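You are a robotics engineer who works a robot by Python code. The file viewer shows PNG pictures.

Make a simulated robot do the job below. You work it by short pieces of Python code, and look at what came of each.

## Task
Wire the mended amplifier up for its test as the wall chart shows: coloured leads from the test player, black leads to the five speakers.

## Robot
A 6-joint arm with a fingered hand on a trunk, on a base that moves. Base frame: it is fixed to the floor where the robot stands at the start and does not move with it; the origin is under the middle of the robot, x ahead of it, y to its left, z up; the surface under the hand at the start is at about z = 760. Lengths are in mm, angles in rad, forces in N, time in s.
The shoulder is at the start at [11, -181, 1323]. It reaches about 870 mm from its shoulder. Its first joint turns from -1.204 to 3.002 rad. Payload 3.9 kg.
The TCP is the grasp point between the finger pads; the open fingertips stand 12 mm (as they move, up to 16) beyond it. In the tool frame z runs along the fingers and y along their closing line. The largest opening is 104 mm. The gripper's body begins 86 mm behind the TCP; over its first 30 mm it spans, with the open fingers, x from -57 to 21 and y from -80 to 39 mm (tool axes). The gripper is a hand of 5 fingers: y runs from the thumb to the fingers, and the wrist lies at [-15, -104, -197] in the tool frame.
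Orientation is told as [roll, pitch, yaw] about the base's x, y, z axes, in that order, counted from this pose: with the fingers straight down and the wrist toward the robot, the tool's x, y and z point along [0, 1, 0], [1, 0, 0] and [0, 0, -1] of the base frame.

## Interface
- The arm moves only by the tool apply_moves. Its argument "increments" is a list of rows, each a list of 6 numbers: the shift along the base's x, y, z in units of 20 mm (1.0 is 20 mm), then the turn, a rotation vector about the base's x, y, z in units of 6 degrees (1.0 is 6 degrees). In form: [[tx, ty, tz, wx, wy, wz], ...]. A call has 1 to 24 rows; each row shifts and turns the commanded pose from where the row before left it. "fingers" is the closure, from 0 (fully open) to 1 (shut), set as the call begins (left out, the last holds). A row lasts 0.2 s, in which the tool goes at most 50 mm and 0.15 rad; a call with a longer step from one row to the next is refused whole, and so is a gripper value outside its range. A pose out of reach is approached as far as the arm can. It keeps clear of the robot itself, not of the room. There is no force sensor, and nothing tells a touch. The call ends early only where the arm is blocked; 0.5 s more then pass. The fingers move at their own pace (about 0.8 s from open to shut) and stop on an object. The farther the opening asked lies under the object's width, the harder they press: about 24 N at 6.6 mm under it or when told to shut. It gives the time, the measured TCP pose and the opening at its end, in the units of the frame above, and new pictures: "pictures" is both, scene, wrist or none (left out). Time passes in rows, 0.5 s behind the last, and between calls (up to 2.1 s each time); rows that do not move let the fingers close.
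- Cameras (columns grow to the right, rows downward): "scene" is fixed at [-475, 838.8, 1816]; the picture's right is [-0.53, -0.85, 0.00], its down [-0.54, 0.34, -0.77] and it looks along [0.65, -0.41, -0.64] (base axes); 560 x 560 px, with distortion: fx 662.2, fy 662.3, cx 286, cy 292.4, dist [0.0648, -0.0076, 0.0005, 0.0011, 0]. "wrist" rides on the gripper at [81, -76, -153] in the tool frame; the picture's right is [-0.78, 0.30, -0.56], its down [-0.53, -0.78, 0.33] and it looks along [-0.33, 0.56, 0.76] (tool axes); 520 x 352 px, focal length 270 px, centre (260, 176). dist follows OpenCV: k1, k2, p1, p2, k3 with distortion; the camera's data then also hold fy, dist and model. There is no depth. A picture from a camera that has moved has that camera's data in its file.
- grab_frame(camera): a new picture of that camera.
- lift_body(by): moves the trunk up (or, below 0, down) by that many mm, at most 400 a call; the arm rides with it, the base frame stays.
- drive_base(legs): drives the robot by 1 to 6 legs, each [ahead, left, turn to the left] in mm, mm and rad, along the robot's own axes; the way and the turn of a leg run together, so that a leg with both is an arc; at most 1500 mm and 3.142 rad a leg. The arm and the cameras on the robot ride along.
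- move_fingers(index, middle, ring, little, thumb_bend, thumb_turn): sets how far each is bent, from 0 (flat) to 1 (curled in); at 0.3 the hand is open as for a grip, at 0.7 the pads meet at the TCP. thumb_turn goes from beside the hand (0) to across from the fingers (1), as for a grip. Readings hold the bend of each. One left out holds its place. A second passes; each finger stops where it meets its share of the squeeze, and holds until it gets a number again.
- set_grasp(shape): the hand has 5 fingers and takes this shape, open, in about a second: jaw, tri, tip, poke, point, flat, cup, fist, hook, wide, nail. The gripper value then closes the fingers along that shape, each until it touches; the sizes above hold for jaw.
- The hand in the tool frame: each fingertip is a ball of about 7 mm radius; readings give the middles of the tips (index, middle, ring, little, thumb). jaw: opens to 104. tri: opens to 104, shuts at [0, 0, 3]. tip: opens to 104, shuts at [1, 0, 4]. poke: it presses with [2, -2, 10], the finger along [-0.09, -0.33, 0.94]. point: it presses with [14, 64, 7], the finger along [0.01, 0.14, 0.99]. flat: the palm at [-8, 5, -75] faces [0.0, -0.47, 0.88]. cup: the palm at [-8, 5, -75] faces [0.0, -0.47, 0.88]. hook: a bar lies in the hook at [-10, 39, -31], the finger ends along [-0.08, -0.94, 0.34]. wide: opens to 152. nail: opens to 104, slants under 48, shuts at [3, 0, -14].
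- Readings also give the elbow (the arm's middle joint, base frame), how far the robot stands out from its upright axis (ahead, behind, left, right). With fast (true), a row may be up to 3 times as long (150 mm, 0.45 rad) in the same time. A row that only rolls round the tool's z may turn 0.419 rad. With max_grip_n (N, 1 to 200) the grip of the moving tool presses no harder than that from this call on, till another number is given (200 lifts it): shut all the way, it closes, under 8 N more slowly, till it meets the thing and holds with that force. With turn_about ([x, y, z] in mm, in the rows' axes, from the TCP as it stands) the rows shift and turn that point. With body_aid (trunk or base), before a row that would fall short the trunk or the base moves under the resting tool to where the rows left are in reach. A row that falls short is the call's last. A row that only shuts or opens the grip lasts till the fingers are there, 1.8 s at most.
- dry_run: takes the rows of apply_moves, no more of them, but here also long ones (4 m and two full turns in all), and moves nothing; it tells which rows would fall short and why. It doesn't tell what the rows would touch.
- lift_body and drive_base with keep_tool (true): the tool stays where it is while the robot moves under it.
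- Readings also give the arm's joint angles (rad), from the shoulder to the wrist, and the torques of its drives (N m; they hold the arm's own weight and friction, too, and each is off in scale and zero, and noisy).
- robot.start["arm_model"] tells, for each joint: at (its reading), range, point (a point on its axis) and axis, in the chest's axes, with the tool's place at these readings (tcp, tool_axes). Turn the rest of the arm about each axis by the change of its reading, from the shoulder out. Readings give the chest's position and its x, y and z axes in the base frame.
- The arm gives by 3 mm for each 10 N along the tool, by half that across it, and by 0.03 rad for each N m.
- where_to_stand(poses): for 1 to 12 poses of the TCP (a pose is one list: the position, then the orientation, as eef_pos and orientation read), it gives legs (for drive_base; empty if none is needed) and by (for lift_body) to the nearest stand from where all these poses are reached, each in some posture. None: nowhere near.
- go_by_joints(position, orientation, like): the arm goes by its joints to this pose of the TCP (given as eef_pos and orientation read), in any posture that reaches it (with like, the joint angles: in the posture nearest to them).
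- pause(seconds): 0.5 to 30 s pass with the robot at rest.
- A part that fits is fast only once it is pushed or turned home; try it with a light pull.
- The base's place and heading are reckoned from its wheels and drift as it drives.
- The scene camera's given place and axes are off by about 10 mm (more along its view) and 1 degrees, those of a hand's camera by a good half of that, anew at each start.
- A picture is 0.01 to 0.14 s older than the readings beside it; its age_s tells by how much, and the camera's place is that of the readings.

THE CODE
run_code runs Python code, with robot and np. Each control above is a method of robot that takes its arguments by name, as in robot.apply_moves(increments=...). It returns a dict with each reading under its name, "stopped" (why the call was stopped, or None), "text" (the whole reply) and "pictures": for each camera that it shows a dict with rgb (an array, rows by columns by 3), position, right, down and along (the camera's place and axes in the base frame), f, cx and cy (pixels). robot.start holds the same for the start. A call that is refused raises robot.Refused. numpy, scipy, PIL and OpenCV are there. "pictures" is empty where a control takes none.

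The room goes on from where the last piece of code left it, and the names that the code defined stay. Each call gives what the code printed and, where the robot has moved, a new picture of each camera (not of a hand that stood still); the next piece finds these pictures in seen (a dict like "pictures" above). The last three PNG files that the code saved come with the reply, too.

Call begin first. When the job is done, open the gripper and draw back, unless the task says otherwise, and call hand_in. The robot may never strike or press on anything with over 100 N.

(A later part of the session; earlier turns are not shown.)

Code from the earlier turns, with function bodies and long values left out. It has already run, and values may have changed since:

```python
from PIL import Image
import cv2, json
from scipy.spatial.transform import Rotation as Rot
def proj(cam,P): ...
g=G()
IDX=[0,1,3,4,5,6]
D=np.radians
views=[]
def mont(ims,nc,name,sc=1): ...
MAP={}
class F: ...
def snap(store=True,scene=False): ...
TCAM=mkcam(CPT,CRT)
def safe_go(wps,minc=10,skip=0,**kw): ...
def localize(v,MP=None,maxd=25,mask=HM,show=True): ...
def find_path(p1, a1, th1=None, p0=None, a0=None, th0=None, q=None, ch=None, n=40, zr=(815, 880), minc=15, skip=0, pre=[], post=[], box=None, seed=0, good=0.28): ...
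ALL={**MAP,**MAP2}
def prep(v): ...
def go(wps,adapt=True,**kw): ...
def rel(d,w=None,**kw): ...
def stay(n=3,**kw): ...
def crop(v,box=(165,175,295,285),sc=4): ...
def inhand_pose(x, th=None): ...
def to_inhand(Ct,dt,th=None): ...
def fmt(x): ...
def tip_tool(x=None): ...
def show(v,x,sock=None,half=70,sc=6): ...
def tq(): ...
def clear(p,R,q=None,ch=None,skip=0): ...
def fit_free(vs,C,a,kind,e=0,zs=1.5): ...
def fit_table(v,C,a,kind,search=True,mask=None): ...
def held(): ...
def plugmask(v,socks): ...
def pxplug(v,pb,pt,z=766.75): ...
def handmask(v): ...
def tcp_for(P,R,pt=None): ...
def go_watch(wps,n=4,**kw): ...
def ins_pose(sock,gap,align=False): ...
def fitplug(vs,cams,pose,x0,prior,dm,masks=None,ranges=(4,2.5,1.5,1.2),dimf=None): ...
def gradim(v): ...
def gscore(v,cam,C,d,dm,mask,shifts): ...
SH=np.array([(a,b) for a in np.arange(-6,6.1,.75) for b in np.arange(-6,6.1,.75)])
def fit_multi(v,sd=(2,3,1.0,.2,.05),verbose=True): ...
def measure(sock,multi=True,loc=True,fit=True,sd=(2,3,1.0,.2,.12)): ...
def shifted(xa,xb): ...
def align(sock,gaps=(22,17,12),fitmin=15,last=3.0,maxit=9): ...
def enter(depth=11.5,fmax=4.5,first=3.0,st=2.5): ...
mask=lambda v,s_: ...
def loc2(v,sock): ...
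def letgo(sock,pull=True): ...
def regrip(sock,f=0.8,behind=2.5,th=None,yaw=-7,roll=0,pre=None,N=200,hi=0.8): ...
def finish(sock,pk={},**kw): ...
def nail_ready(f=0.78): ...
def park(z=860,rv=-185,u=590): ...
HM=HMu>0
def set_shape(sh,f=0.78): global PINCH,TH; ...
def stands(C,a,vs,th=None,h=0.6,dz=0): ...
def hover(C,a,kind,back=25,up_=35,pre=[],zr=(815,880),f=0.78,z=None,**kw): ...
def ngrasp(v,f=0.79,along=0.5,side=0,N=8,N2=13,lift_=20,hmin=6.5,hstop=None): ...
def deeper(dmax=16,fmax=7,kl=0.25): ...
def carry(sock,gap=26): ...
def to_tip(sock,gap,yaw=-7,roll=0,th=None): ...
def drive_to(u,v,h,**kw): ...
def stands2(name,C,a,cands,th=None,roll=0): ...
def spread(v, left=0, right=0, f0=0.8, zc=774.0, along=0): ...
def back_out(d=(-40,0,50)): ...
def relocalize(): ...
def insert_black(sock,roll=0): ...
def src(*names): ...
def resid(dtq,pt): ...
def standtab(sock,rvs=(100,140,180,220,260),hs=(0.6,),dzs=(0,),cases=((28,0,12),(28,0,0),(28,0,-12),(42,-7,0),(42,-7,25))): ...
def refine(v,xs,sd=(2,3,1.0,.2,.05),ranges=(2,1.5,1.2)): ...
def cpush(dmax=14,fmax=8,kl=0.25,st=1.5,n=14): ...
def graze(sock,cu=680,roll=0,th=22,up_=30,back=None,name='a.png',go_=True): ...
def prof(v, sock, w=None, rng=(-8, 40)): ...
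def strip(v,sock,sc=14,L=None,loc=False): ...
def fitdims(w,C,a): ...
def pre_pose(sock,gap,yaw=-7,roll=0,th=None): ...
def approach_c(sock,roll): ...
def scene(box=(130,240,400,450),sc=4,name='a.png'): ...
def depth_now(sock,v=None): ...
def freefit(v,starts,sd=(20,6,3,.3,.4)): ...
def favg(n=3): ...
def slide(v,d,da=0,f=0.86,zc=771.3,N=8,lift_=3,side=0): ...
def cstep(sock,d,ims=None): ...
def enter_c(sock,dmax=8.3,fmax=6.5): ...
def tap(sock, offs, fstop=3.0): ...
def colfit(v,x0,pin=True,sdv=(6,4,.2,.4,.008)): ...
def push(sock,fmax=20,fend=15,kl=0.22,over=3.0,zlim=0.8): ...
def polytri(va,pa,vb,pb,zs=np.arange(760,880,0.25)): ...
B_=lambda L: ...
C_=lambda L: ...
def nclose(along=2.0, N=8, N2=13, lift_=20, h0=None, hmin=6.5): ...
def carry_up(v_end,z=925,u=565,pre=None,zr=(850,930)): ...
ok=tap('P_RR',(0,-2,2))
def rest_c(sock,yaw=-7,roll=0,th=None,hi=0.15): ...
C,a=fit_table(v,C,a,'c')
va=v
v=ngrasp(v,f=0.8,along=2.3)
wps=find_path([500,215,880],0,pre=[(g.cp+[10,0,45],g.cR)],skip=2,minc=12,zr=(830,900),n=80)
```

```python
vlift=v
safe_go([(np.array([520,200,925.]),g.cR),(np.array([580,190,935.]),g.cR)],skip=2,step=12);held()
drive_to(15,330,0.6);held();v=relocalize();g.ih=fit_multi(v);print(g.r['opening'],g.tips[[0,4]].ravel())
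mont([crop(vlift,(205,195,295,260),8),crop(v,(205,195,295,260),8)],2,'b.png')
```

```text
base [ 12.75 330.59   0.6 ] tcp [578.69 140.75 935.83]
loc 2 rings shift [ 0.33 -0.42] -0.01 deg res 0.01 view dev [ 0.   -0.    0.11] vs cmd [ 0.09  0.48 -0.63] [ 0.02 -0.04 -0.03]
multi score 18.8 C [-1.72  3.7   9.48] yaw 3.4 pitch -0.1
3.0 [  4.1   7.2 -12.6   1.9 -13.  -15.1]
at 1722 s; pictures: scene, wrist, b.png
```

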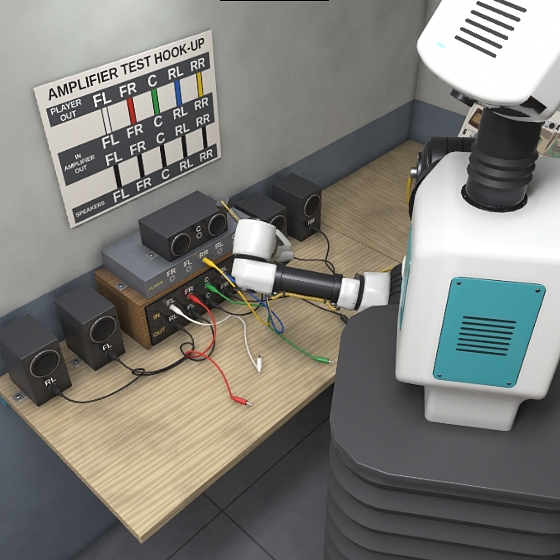

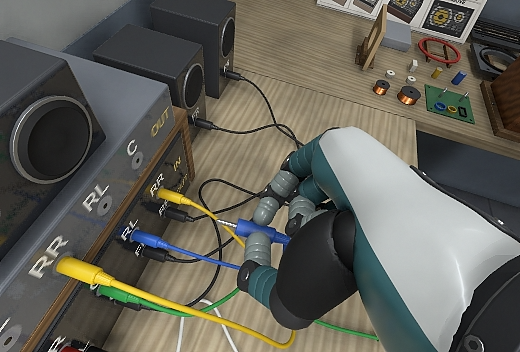

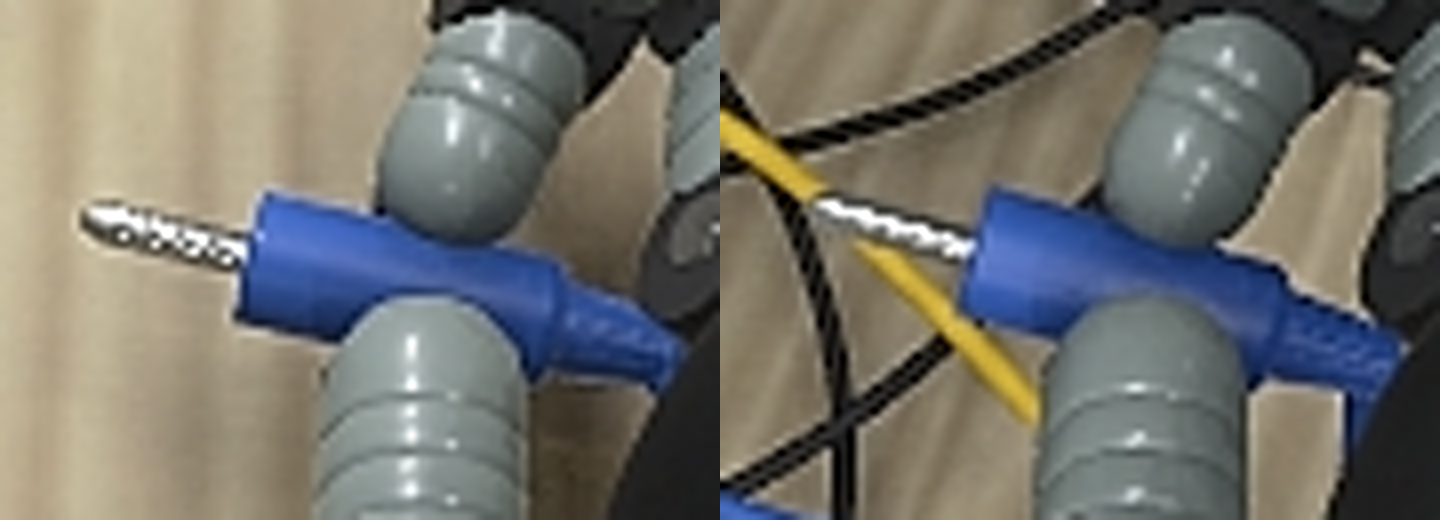

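```python
v=approach_c('P_RL',18);print(g.r['opening'])
g.off=0;ok=tap('P_RL',(0,-2,2));print(ok,g.off)
```

```text
loc 3 rings shift [-0.53 -0.34] 0.03 deg res 0.07 view dev [-0.47 -0.31  0.42] vs cmd [-0.55  0.31 -0.08] [-0.08  0.01  0.09]
multi score 17.4 C [-1.9   3.52  9.49] yaw 3.7 pitch 0.7
C [-1.87  4.13  9.48] yaw 5.3 pitch 0.7 tipz 9.8 sc 21 | rings 3 0.24 tip-sock [-30.51   2.04  -0.05] dir 1.7 0.7
C [-2.13  4.09  9.45] yaw 4.5 pitch 0.7 tipz 9.8 sc 16 | rings 3 0.23 tip-sock [-20.87  -0.6   -0.2 ] dir 0.9 0.4
C [-2.41  4.02  9.45] yaw 4.6 pitch 0.7 tipz 9.8 sc 15 | rings 1 0.00 tip-sock [-15.22  -0.11   0.19] dir 1.0 0.4
 last check: shift 2.8 px score 17
C [-1.95  4.03  9.48] yaw -1.6 pitch 0.6 tipz 9.8 sc 15 | rings 1 0.00 tip-sock [-10.89  -1.9   -1.21] dir -4.9 -1.5
C [-1.39  3.27  9.46] yaw 2.7 pitch 0.7 tipz 9.8 sc 16 | rings 3 0.09 tip-sock [-27.02   0.27   0.61] dir 3.6 1.3
C [-1.15  3.92  9.46] yaw -2.4 pitch 0.8 tipz 9.8 sc 21 | rings 3 0.06 tip-sock [-26.67  -2.49  -0.35] dir -4.8 -1.2
C [-1.2   3.75  9.47] yaw -1.8 pitch 0.8 tipz 9.8 sc 18 | rings 3 0.16 tip-sock [-27.66  -0.02  -0.89] dir 0.6 -0.1
C [-1.75  3.84  9.45] yaw -2.0 pitch 0.6 tipz 9.7 sc 13 | rings 3 0.27 tip-sock [-21.03   0.8    0.13] dir 0.5 -0.3
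C [-2.39  3.99  9.44] yaw 2.6 pitch 0.6 tipz 9.7 sc 13 | rings 3 0.20 tip-sock [-16.     2.02   0.87] dir 4.8 1.1
Traceback (most recent call last):
  File "code208", line 1, in <module>
    v=approach_c('P_RL',18);print(g.r['opening'])
  File "code143", line 5, in approach_c
    carry(sock,30);v=align(sock,gaps=(27,21,15),fitmin=8)
                     ~~~~~^^^^^^^^^^^^^^^^^^^^^^^^^^^^^^^
  File "code70", line 33, in align
    raise RuntimeError('no steady alignment')
RuntimeError: no steady alignment
at 1734 s; pictures: scene, wrist, a.png
```

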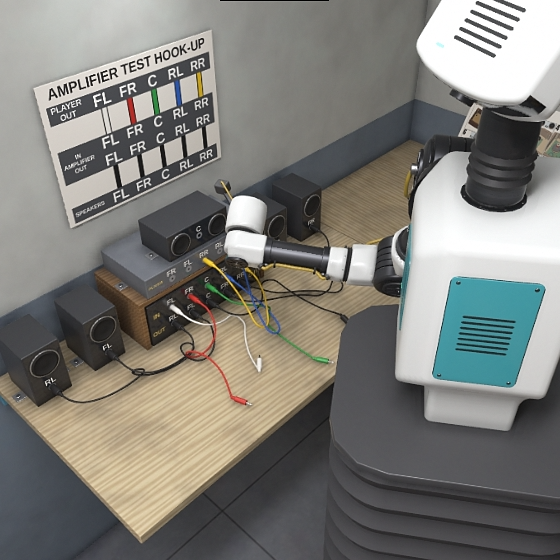

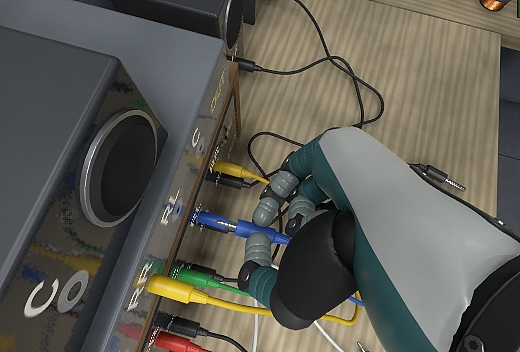

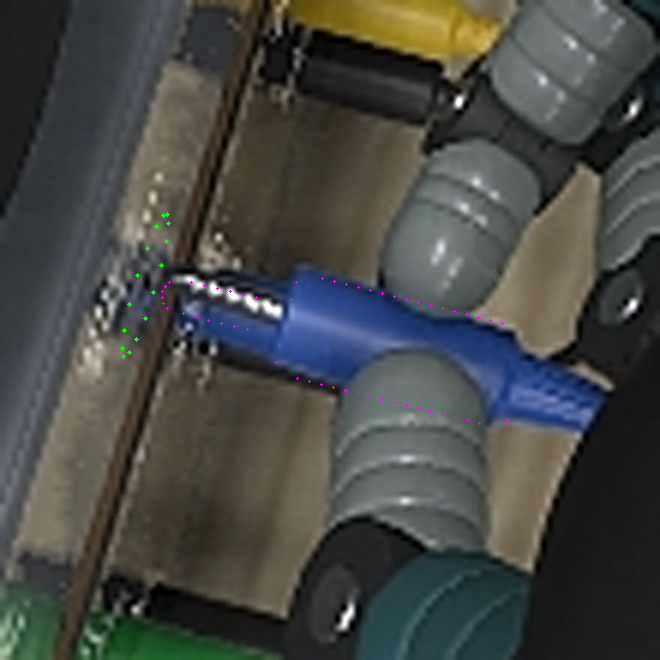

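```python
def approach2(sock,roll,far=62,gaps=(30,16),last=3.0):
    g.roll=D(roll);held();S=ALL[sock];xs=[];MP={n:P for n,P in ALL.items() if n not in g.done};ims=[]
    def look(fit):
        v=snap();M=handmask(v).astype(np.uint8);C,d=inhand_pose(g.ih);a,b=proj(TCAM,[C-d*20,tip_tool()]);cv2.line(M,tuple(np.round(a).astype(int)),tuple(np.round(b).astype(int)),1,13)
        o=localize(v,MP,mask=(M>0)|HM|plugmask(v,g.done),show=False,maxd=12);v['n']=len(o or [])
        if not o: v['pm'],v['Rm']=v['p'],v['R']
        if fit: v['x']=fit_multi(v,verbose=False);print('  ',fmt(v['x']),'sc %.0f'%v['score'],'rings',v['n'])
        return v
    for gp,dv in ((far,0),(far-10,-8),(far-18,0)):
        p,R=ins_pose(sock,gp,True);safe_go([(p+[0,dv,0],R)],skip=2,minc=2,step=12,hold=2);v=look(True);xs.append((v['score'],v['x']))
        X=np.array([x for s,x in xs]);g.ih=np.median(X,0) if len(xs)==3 else v['x'];ims.append(show(v,v['x'],None,40,5))
    print('in hand',fmt(g.ih));vs=[];cum=np.zeros(3)
    p,R=ins_pose(sock,gaps[0]+8,True);safe_go([(p,R)],skip=2,minc=2,step=12,hold=2)
    for nxt in list(gaps)+[last]:
        v=look(False);vs.append((v,cum.copy()))
        E=np.array([w['pm']+w['Rm']@tip_tool()-S+cum-c for w,c in vs]);wt=np.array([1+w['n'] for w,c in vs]);est=wt@E/wt.sum();print('   tip-sock',E[-1],'mean',est,'rings',v['n'])
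        d=-est-[nxt,0,0];rel(d,step=6,hold=1);cum+=d
    v=snap();g.dep=-last;g.T0=(tq()+np.array(stay(1)['joint torques'])[IDX])/2;g.off=0
    ims.append(show(v,g.ih,sock,40,5));mont(ims,4,'a.png');print(clear(g.cp+[13,0,0],g.cR,g.q,None,2),'op',g.r['opening']);return v
g.ih=np.array([-1.9,3.8,9.5,D(3),D(.8)])
v=approach2('P_RL',12)
```

```text
C [1.88 4.25 9.52] yaw 21.7 pitch 0.8 sc 11 rings 2
   C [-1.61  4.03  9.47] yaw 1.9 pitch 0.8 sc 22 rings 2
   C [-2.42  6.04  9.48] yaw 17.1 pitch 0.9 sc 12 rings 3
in hand C [-1.61  4.25  9.48] yaw 17.1 pitch 0.8
   tip-sock [-38.22   0.19  -0.88] mean [-38.22   0.19  -0.88] rings 2
no rings
   tip-sock [-28.76  -1.12   0.97] mean [-29.69  -0.28   0.24] rings 0
no rings
   tip-sock [-16.73  -0.19   0.71] mean [-16.15  -0.04   0.14] rings 0
(-0.4, 7, 1) op 3.1
at 1743 s; pictures: scene, wrist, a.png
```

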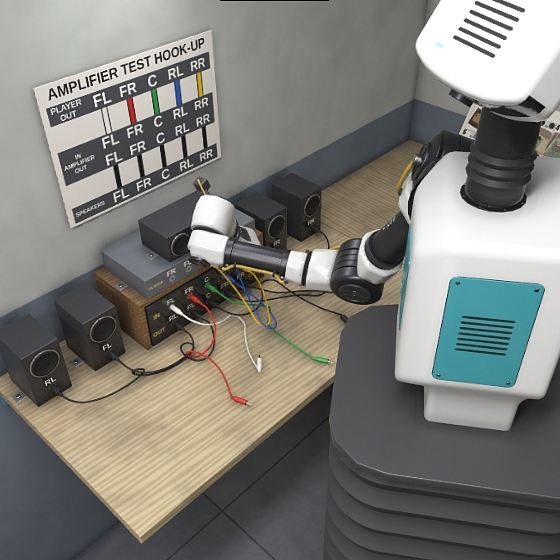

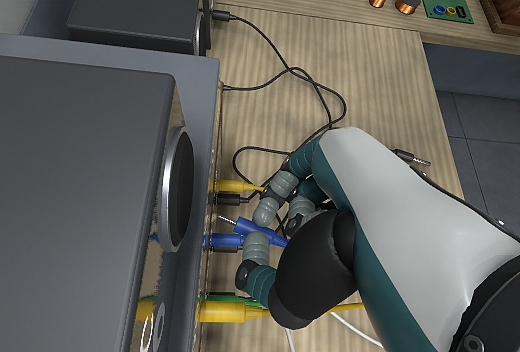

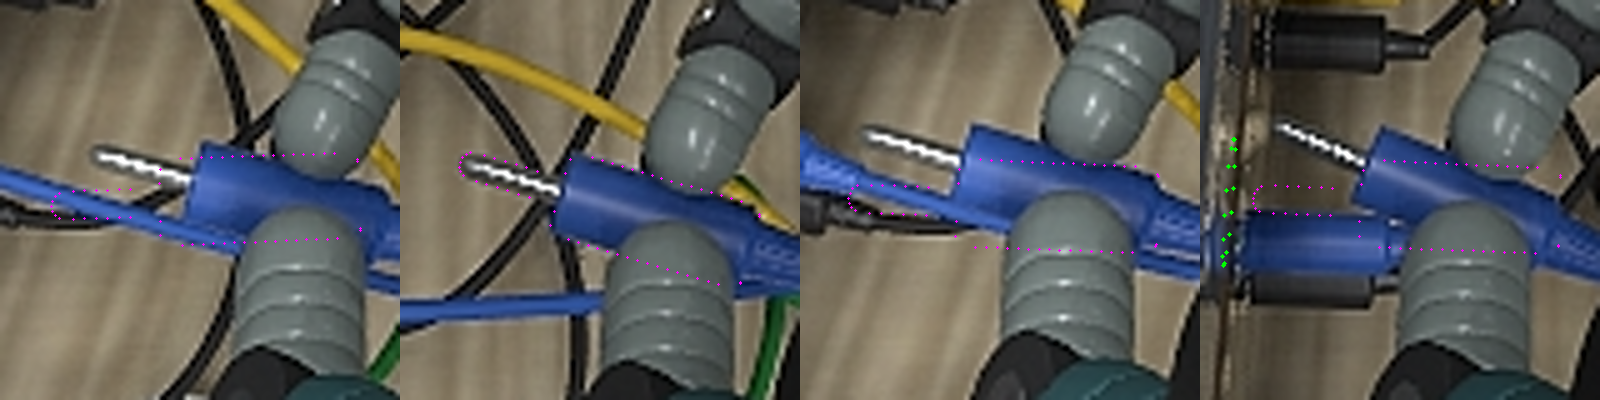

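```python
def pinscore(v,x,sh=np.zeros((1,2))):
    if 'W' not in v:
        I=v['rgb'].astype(np.float32);v['W']=cv2.GaussianBlur(cv2.dilate(np.clip((I.min(2)-150)/70,0,1),np.ones((2,2),np.uint8)),(0,0),0.9)
    C,d=inhand_pose(x);L=g.dm['L']/2;uv=proj(TCAM,C+np.outer(np.linspace(L+2,L+g.dm['Lp']-3,8),d))+[.5,.5];Q=(uv[None]+sh[:,None]).astype(np.float32)
    return cv2.remap(v['W'],Q[...,0],Q[...,1],cv2.INTER_LINEAR).mean(1)
fit_multi_old=fit_multi
def fit_multi(v,sd=(2,3,1.0,.2,.05),verbose=True):
    if g.dm['big']: return fit_multi_old(v,sd,verbose)
    x0=g.ih0.copy();M=handmask(v);mid=to_inhand((v['tips'][0]+v['tips'][4])/2,np.ones(3)*.5);c=[]
    for yw in np.arange(-15,15.1,1.5):
        xs=x0.copy();xs[3]=D(yw);xs[1]=mid[1];C,d=inhand_pose(xs);sc=gscore(v,TCAM,C,d,g.dm,M,SH)+25*pinscore(v,xs,SH);k=sc.argmax()
        J=np.array([proj(TCAM,inhand_pose(xs+e)[0])[0]-proj(TCAM,C)[0] for e in np.eye(5)[:2]]).T;xs[:2]+=np.linalg.solve(J,SH[k]);c.append((sc[k],xs))
    c.sort(key=lambda a:-a[0]);best=None
    for sc,xs in c[:4]:
        x=refine(v,xs,sd,ranges=(1.5,1.2));s=v['score']+20*pinscore(v,x)[0]
        if best is None or s>best[0]: best=(s,x)
    v['score']=best[0]
    if verbose: print('multi score %.1f'%best[0],fmt(best[1]),'pin %.2f'%pinscore(v,best[1])[0])
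    return best[1]
T_=[w for w in views[-22:]]
rel([-40,0,0],step=8)
ims=[]
for w in T_[::2]+[T_[-1]]: ims.append(show(w,fit_multi(w),None,36,4))
mont(ims,6,'b.png')
```

```text
multi score 40.4 C [-1.44  1.53  9.4 ] yaw -0.5 pitch 0.5 pin 0.75
multi score 39.7 C [-1.48  3.72  9.45] yaw 5.4 pitch 0.8 pin 0.88
multi score 31.6 C [-1.87  3.54  9.49] yaw 4.1 pitch 0.7 pin 0.64
multi score 32.5 C [-1.97  3.66  9.44] yaw 5.6 pitch 0.7 pin 0.80
multi score 32.1 C [-1.49  4.08  9.5 ] yaw 0.5 pitch 0.8 pin 0.78
multi score 36.3 C [-1.19  3.9   9.43] yaw -2.1 pitch 0.7 pin 0.81
multi score 35.9 C [-1.18  3.98  9.45] yaw -2.2 pitch 0.8 pin 0.80
multi score 29.4 C [-2.3   4.01  9.46] yaw 2.7 pitch 0.7 pin 0.81
multi score 37.2 C [-1.63  4.07  9.48] yaw 1.9 pitch 0.8 pin 0.75
multi score 42.5 C [-1.62  4.05  9.45] yaw 2.1 pitch 0.6 pin 0.74
multi score 34.4 C [-1.59  3.95  9.44] yaw 2.2 pitch 0.6 pin 0.74
multi score 36.3 C [-0.98  3.61  9.47] yaw -4.0 pitch 0.9 pin 0.73
at 1744 s; pictures: scene, wrist, b.png
```

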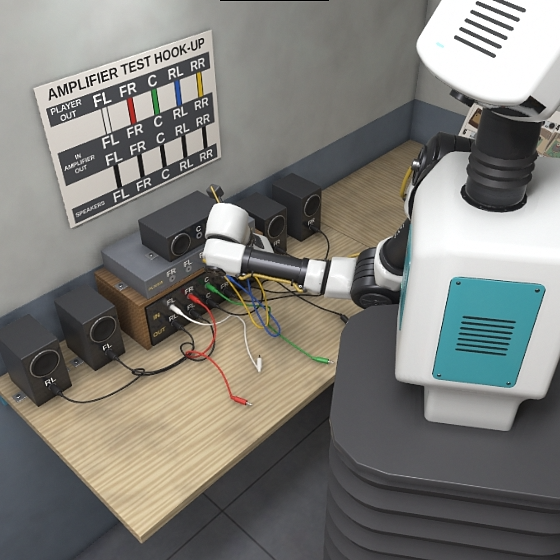

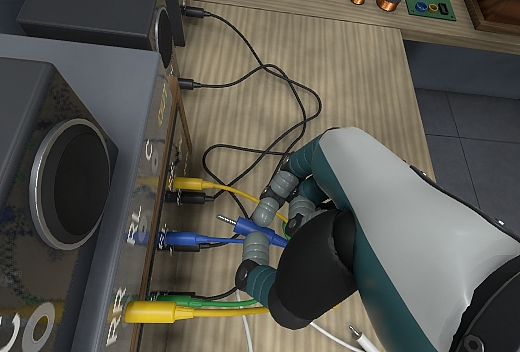

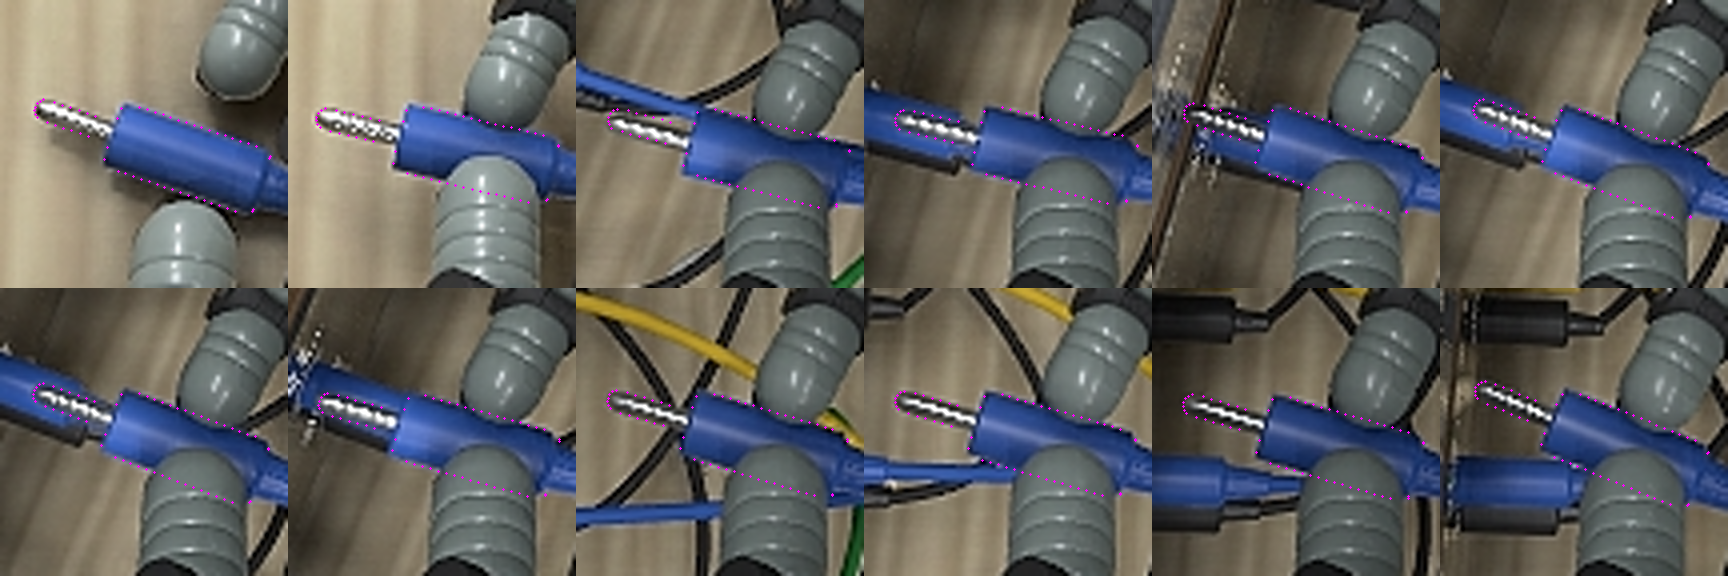

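```python
def approach3(sock,roll,gaps=(40,26,14,7,3),yaw0=None):
    g.roll=D(roll);held();S=ALL[sock];MP={n:P for n,P in ALL.items() if n not in g.done};ims=[];hist=[];cum=np.zeros(3)
    if yaw0 is not None: g.ih[3]=D(yaw0)
    p,R=ins_pose(sock,gaps[0]+14,True);safe_go([(p,R)],skip=2,minc=2,step=12,hold=2)
    for k,nxt in enumerate(list(gaps)+[gaps[-1]]):
        v=snap();x=fit_multi(v,verbose=False);g.ih=x
        M=handmask(v).astype(np.uint8);C,d=inhand_pose(x);a,b=proj(TCAM,[C-d*20,tip_tool()]);cv2.line(M,tuple(np.round(a).astype(int)),tuple(np.round(b).astype(int)),1,13)
        o=localize(v,MP,mask=(M>0)|HM|plugmask(v,g.done),show=False,maxd=12) if k<3 else None;n=len(o or [])
        if not o: v['pm'],v['Rm']=v['p'],v['R']
        hist.append((v,cum.copy(),1+n))
        P=sum(wt*(w['pm']+cum-c) for w,c,wt in hist)/sum(h[2] for h in hist);R=Rot.from_matrix([w['Rm'] for w,c,wt in hist]).mean().as_matrix()
        tip=P+R@tip_tool()-S;dd=R@d
        print('  ',fmt(x),'sc %.0f rings %d'%(v['score'],n),'tip-sock',tip,'dir %.1f %.1f'%(np.degrees(np.arctan2(dd[1],dd[0])),np.degrees(np.arcsin(dd[2]))))
        if v['score']<22: Image.fromarray(show(v,x,sock,55,6)).save('a.png');raise RuntimeError('poor fit')
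        ims.append(show(v,x,sock,40,4));dl=-tip-[nxt,0,0]
        if k==len(gaps) and np.linalg.norm(dl)<0.4: break
        if k<2 and np.degrees(np.arccos(dd[0]))>3.5:
            w_=np.cross(dd,[1,0,0]);arm=R@tip_tool();rel(dl+arm-Rot.from_rotvec(w_).as_matrix()@arm,w_,step=6,hold=2);hist=[];cum=np.zeros(3);continue
        rel(dl,step=6,hold=1);cum+=dl
    g.dep=-gaps[-1];g.T0=(tq()+np.array(stay(1)['joint torques'])[IDX])/2;g.off=0;g.dir=dd
    mont(ims,3,'a.png');print(clear(g.cp+[13,0,0],g.cR,g.q,None,2),'op',g.r['opening']);return v
g.ih=np.array([-1.5,4,9.5,D(0),D(.8)])
v=approach3('P_RL',20)
```

```text
C [-1.09  3.73  9.43] yaw 1.8 pitch 0.7 sc 40 rings 2 tip-sock [-54.51  -0.48   0.04] dir 1.5 0.5
   C [-1.18  3.79  9.48] yaw 1.7 pitch 0.9 sc 35 rings 3 tip-sock [-39.98  -0.07  -0.01] dir 1.3 0.6
   C [-1.25  3.79  9.46] yaw 1.7 pitch 0.7 sc 37 rings 1 tip-sock [-26.06   0.15  -0.  ] dir 1.3 0.4
   C [-1.3   3.78  9.46] yaw 1.6 pitch 0.7 sc 35 rings 0 tip-sock [-13.93   0.    -0.06] dir 1.3 0.3
   C [-2.01  3.73  9.45] yaw 0.9 pitch 0.6 sc 31 rings 0 tip-sock [-7.74 -0.3  -0.02] dir 0.7 0.0
   C [-1.67  3.79  9.45] yaw 2.0 pitch 0.6 sc 28 rings 0 tip-sock [-2.57  0.54  0.18] dir 1.7 0.4
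(6.0, 50, 1) op 2.8
at 1751 s; pictures: scene, wrist, a.png
```

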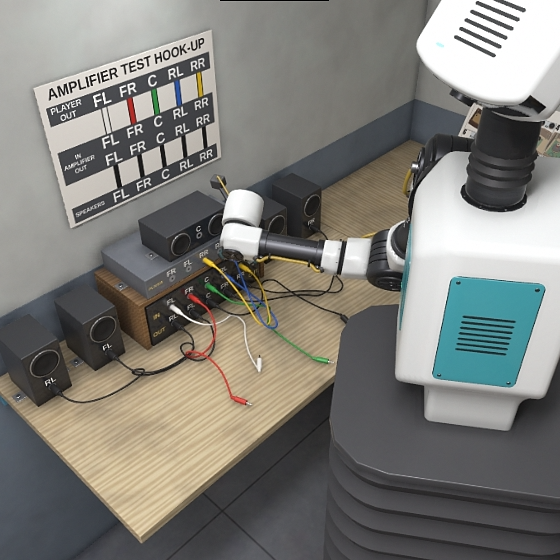

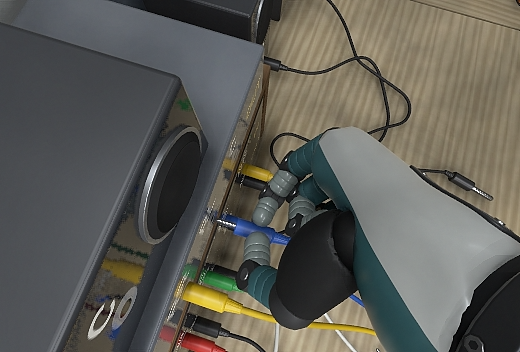

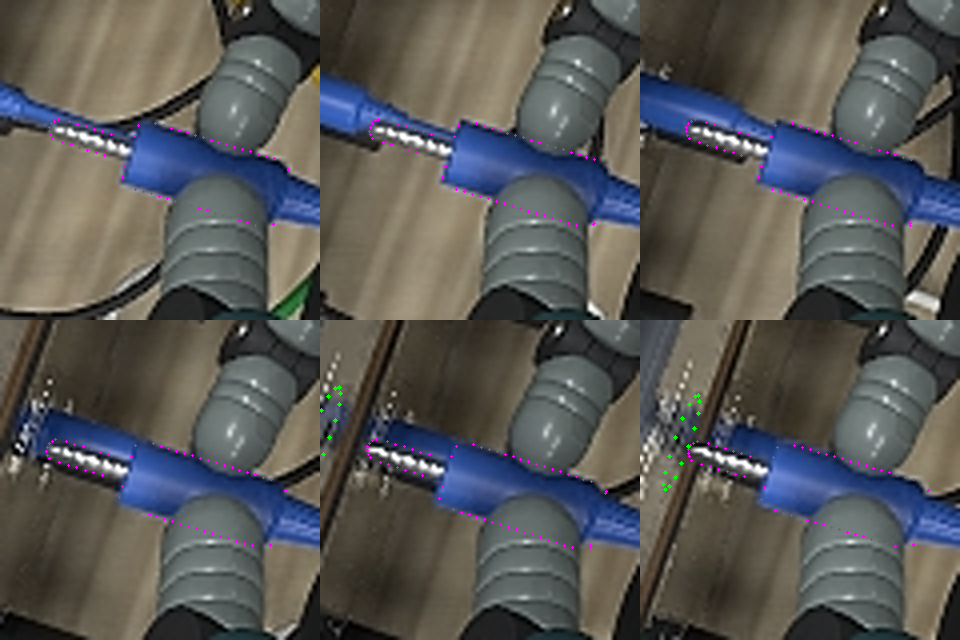

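```python
g.ih=np.array([-1.3,3.78,9.46,D(1.6),D(.7)])
ok=tap('P_RL',(0,-2,-4,2));print(ok,g.off)
```

```text
offset 0
[4.6 0.  0. ] dep 1.6 real 2.0 F [ 0.28 -0.41 -0.63] slip -0.2 yaw 1.1 op 2.8
[1.6 0.  0. ] dep 3.2 real 2.6 F [-1.08 -0.63 -0.72] slip -0.3 yaw 0.9 op 2.3
True 0
at 1754 s; pictures: scene, wrist, b.png
```

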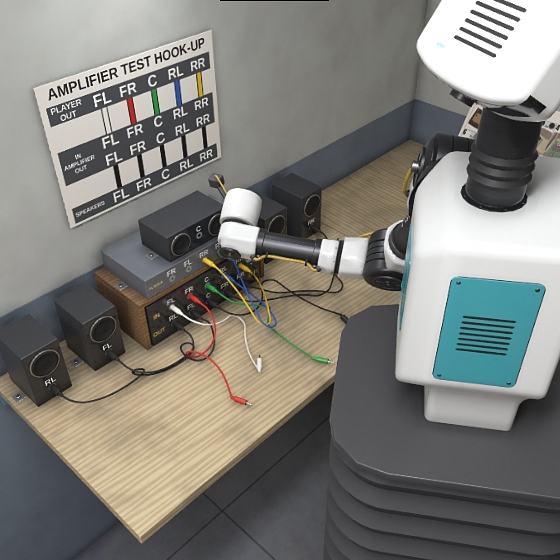

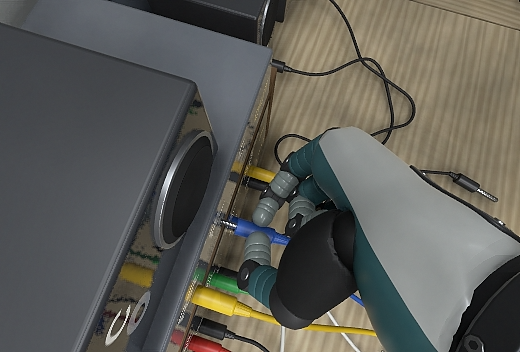

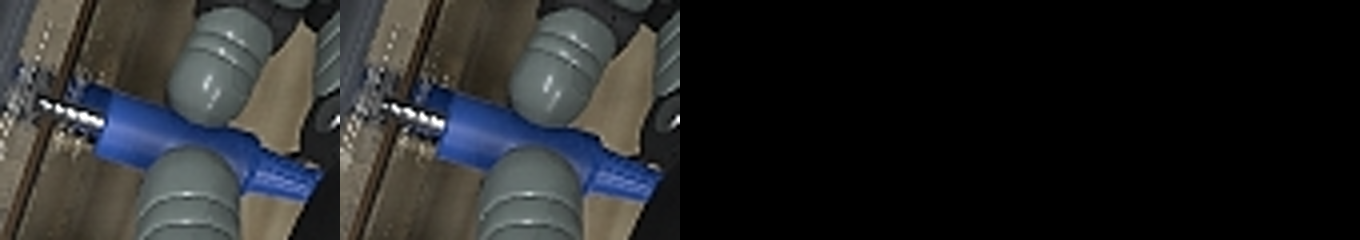

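```python
enter_c('P_RL',dmax=8.3,fmax=6)
```

```text
[1.5 0.  0. ] dep 4.7 real 6.0 F [-3.3   0.22 -0.17] slip 1.1 yaw 4.1 op 2.2
[ 1.5 -0.  -0.1] dep 6.2 real 4.6 F [-4.72 -0.52 -0.51] slip -0.8 yaw 3.4 op 2.3
[ 1.5 -0.3 -0.3] dep 7.7 real 4.1 F [-4.84 -0.04  0.38] slip -2.1 yaw 3.3 op 2.2
[ 1.5 -0.1 -0. ] dep 9.2 real 3.9 F [-4.42 -1.24 -0.48] slip -2.8 yaw 4.6 op 1.5
[ 1.5 -0.4 -0.3] dep 10.7 real 10.4 F [-0.44 -0.8   1.54] slip -0.5 yaw -1.6 op 0.3
lat [-0.81 -0.65]
at 1760 s; pictures: scene, wrist, b.png
```

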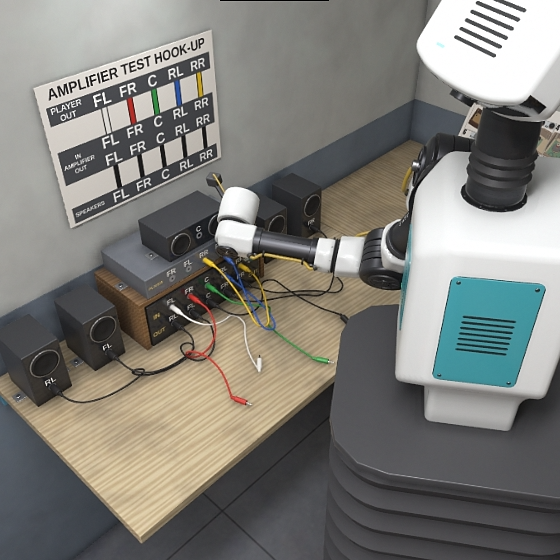

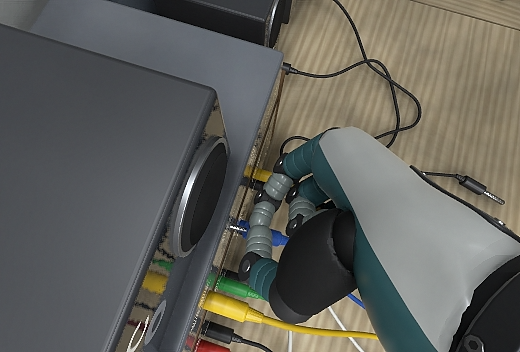

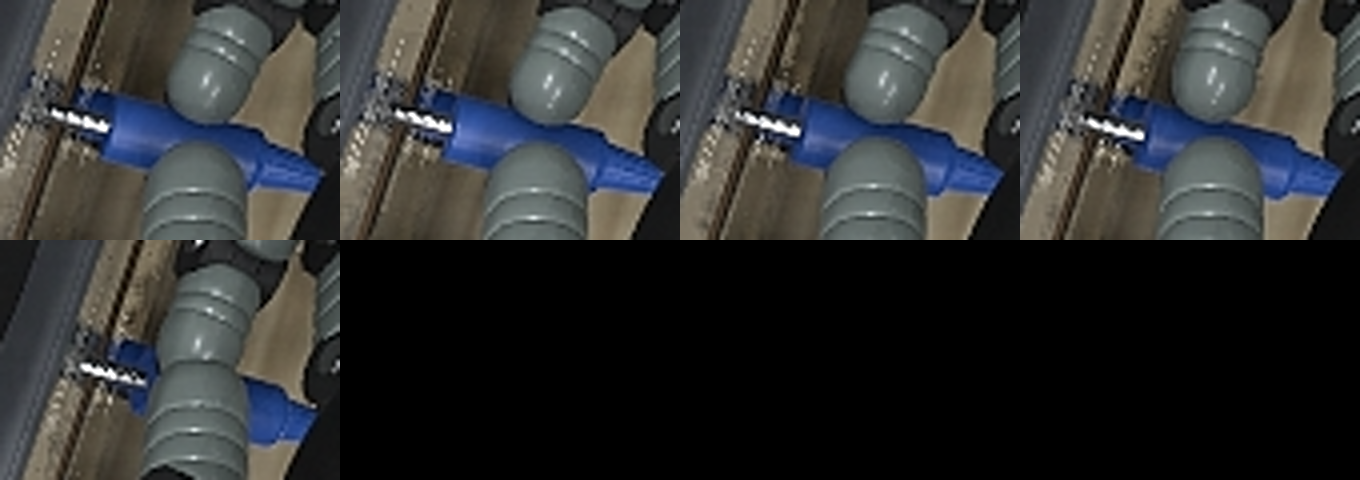

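```python
w=snap();print(g.tips[[0,4]].ravel(),g.r['opening'],w['p'])
mont([crop(views[-3],(205,190,305,265),8),crop(w,(205,190,305,265),8)],2,'b.png')
```

```text
[  5.5   2.4 -15.7   3.7  -7.  -15.4] 0.3 [677.86 147.77 902.93]
at 1760 s; pictures: b.png
```

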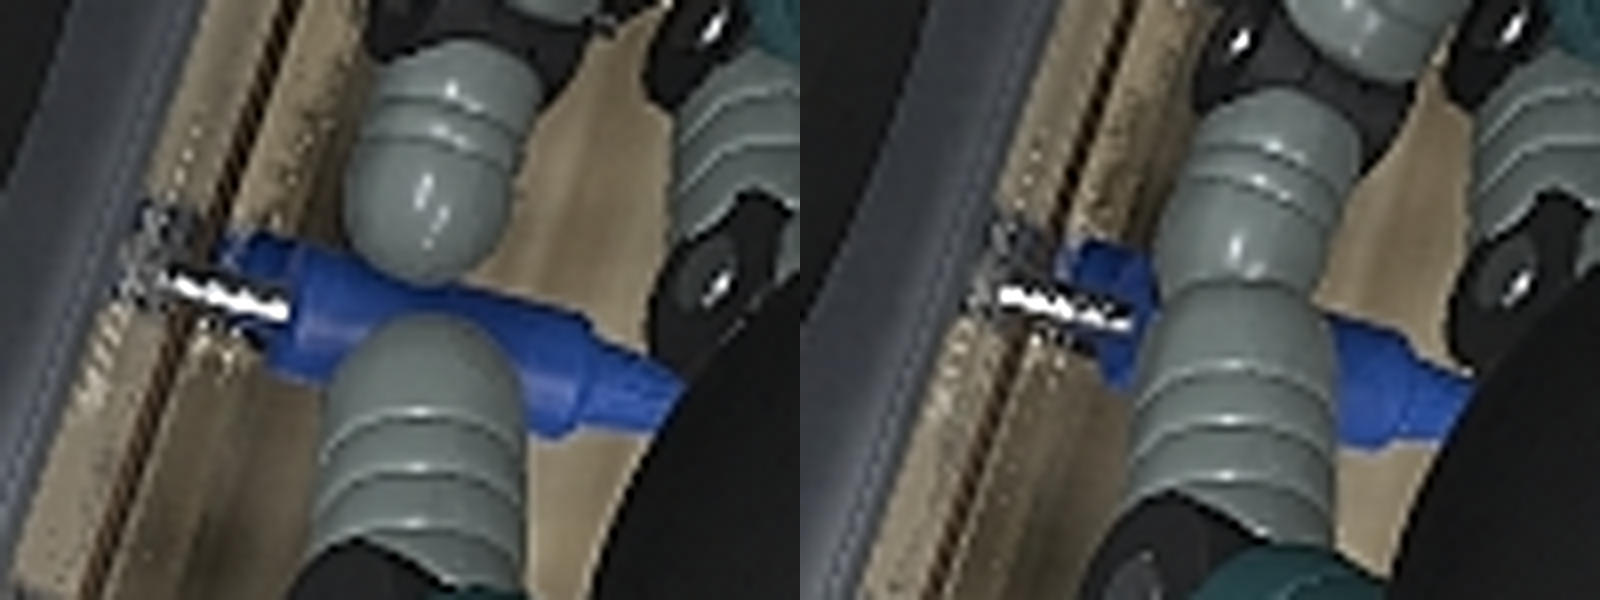

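```python
rel([0,0,1.5],step=1,tol=8);w1=snap();stay(2,fingers=0.92);stay(3,fingers=0.8);w2=snap();g.hold=False
rel([-6,0,10],step=4,tol=8);w3=snap()
mont([crop(w,(195,185,305,275),5) for w in (w1,w2,w3)],3,'b.png')
```

```text
at 1765 s; pictures: scene, wrist, b.png
```

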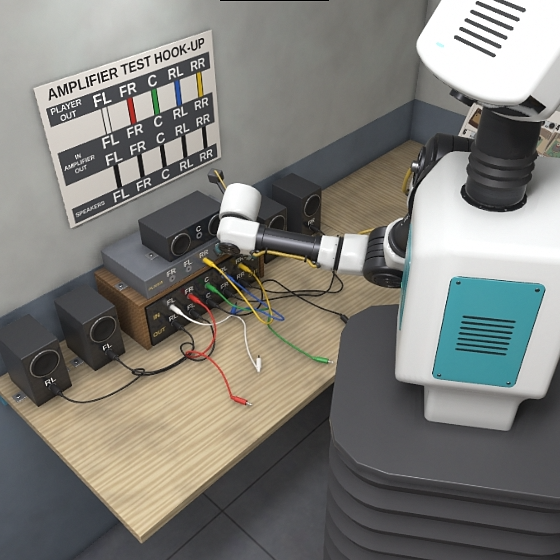

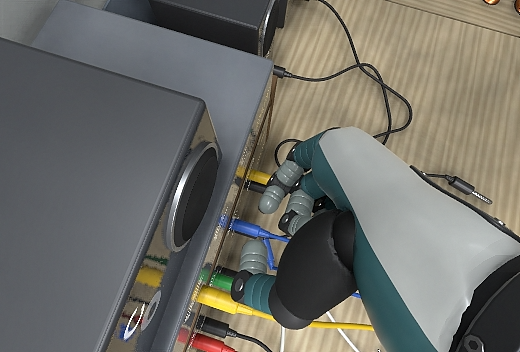

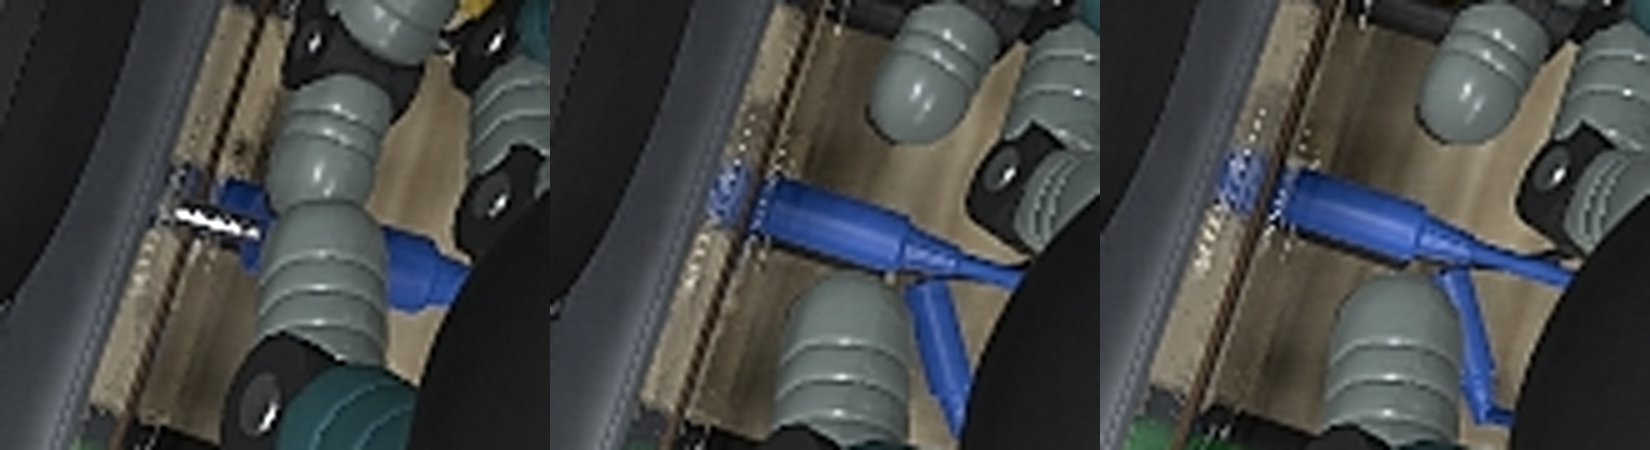

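```python
rel([-30,0,30],step=12);set_shape('tip',0.8)
vs=[]
for p,a,th in (((560,130,950),0,33),((500,150,930),10,33),((500,160,900),65,30)):
    wps=find_path(np.array(p,float),D(a),D(th),zr=(925,960));go(wps,hold=2);w=snap();vs.append(w)
    if len(vs)==1: F.obs=[];localize(w,{n:P for n,P in MAP.items() if n not in g.done},mask=HM|plugmask(w,g.done))
mont([crop(w,(0,60,400,352),2) for w in vs],2,'b.png');scene()
```

```text
path q 0.26 (34.7, 1, 23) [array([601., 139., 947.]), array([560., 130., 950.])]
loc 2 rings shift [-0.41 -0.23] -0.01 deg res 0.01 view dev [-0.   -0.   -0.07] vs cmd [ 0.22 -0.2   0.51] [ 0.1  -0.07 -0.09]
path q 0.30 (103.1, 1, 23) [array([530., 140., 940.]), array([500., 150., 930.])]
path q 0.34 (112.2, 2, 23) [array([500., 155., 925.]), array([500., 160., 900.])]
at 1776 s; pictures: scene, wrist, b.png, a.png
```

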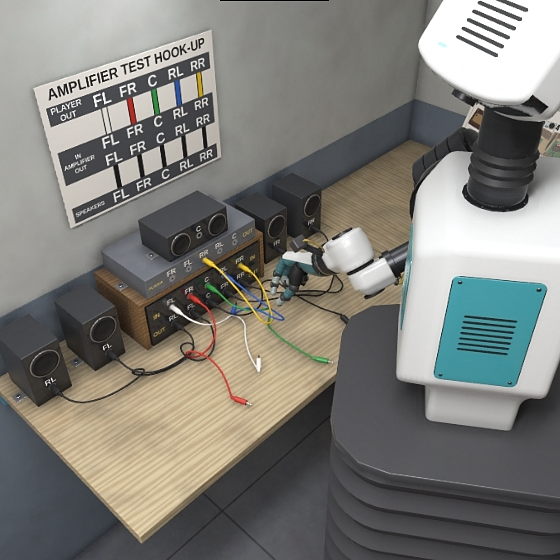

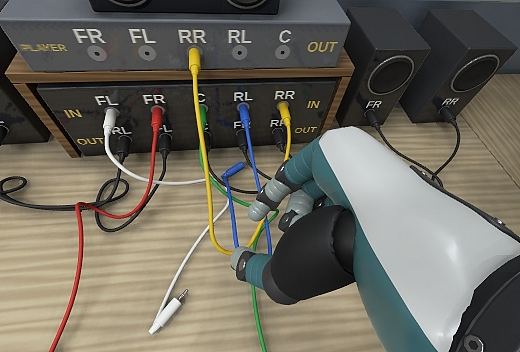

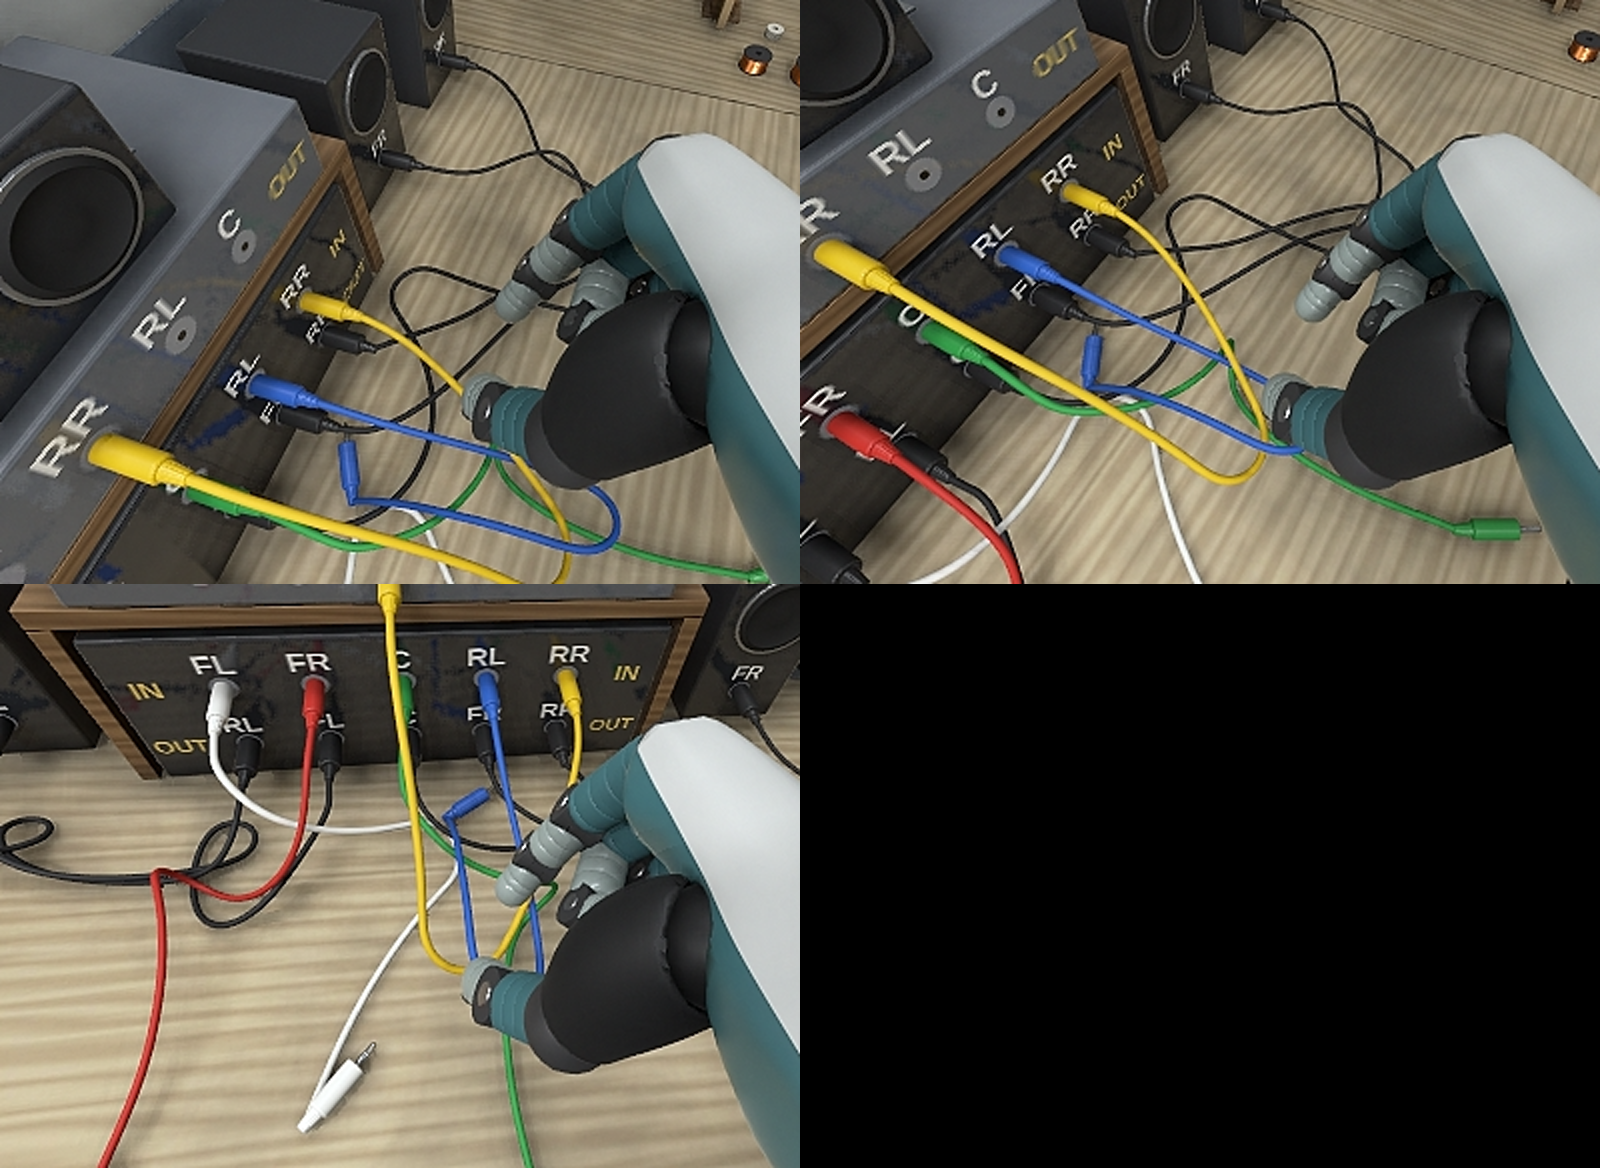

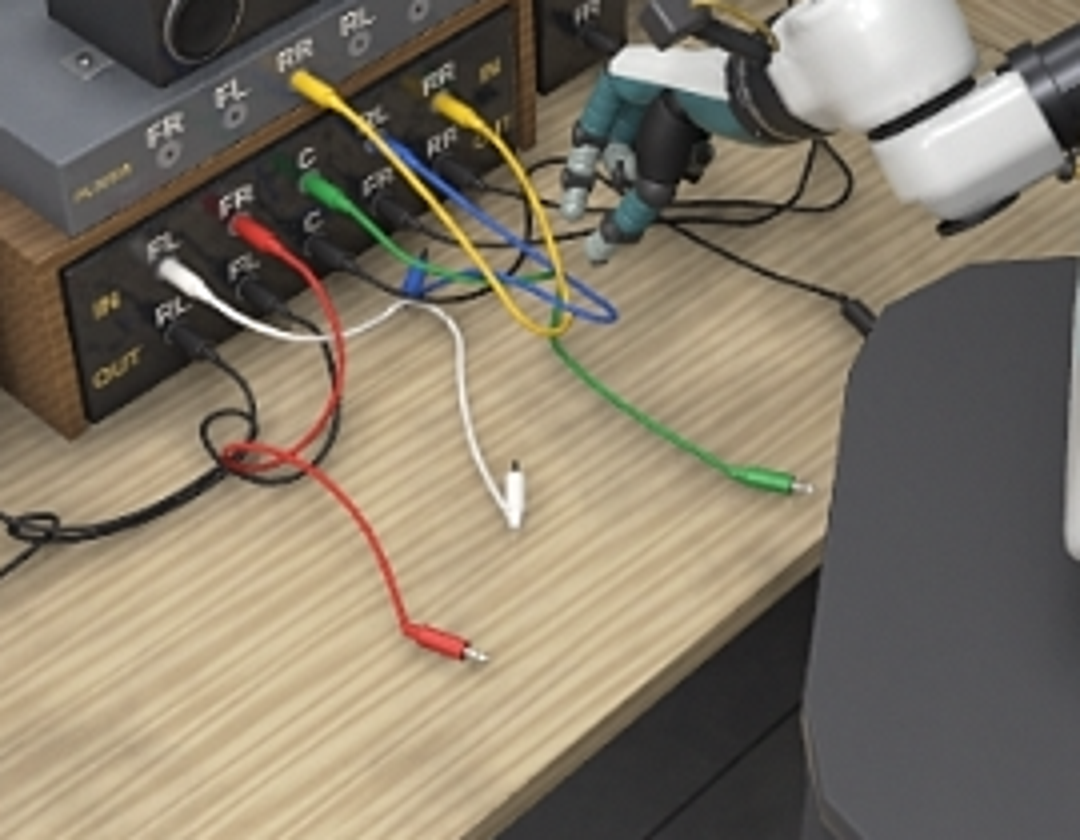

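```python
wps=find_path(np.array([480,95,885.]),D(55),D(30),zr=(885,920));go(wps,hold=2);vD=snap()
Image.fromarray(crop(vs[0],(140,220,340,352),5)).save('a.png');Image.fromarray(crop(vD,(90,120,290,320),5)).save('b.png');print(vs[0]['cam']['position'],vD['cam']['position'])
```

```text
path q 0.13 (113.0, 0, 5) [array([490., 127., 892.]), array([480.,  95., 885.])]
[ 540.01  202.85 1125.38] [ 413.92  127.68 1059.92]
at 1777 s; pictures: scene, wrist, a.png, b.png
```

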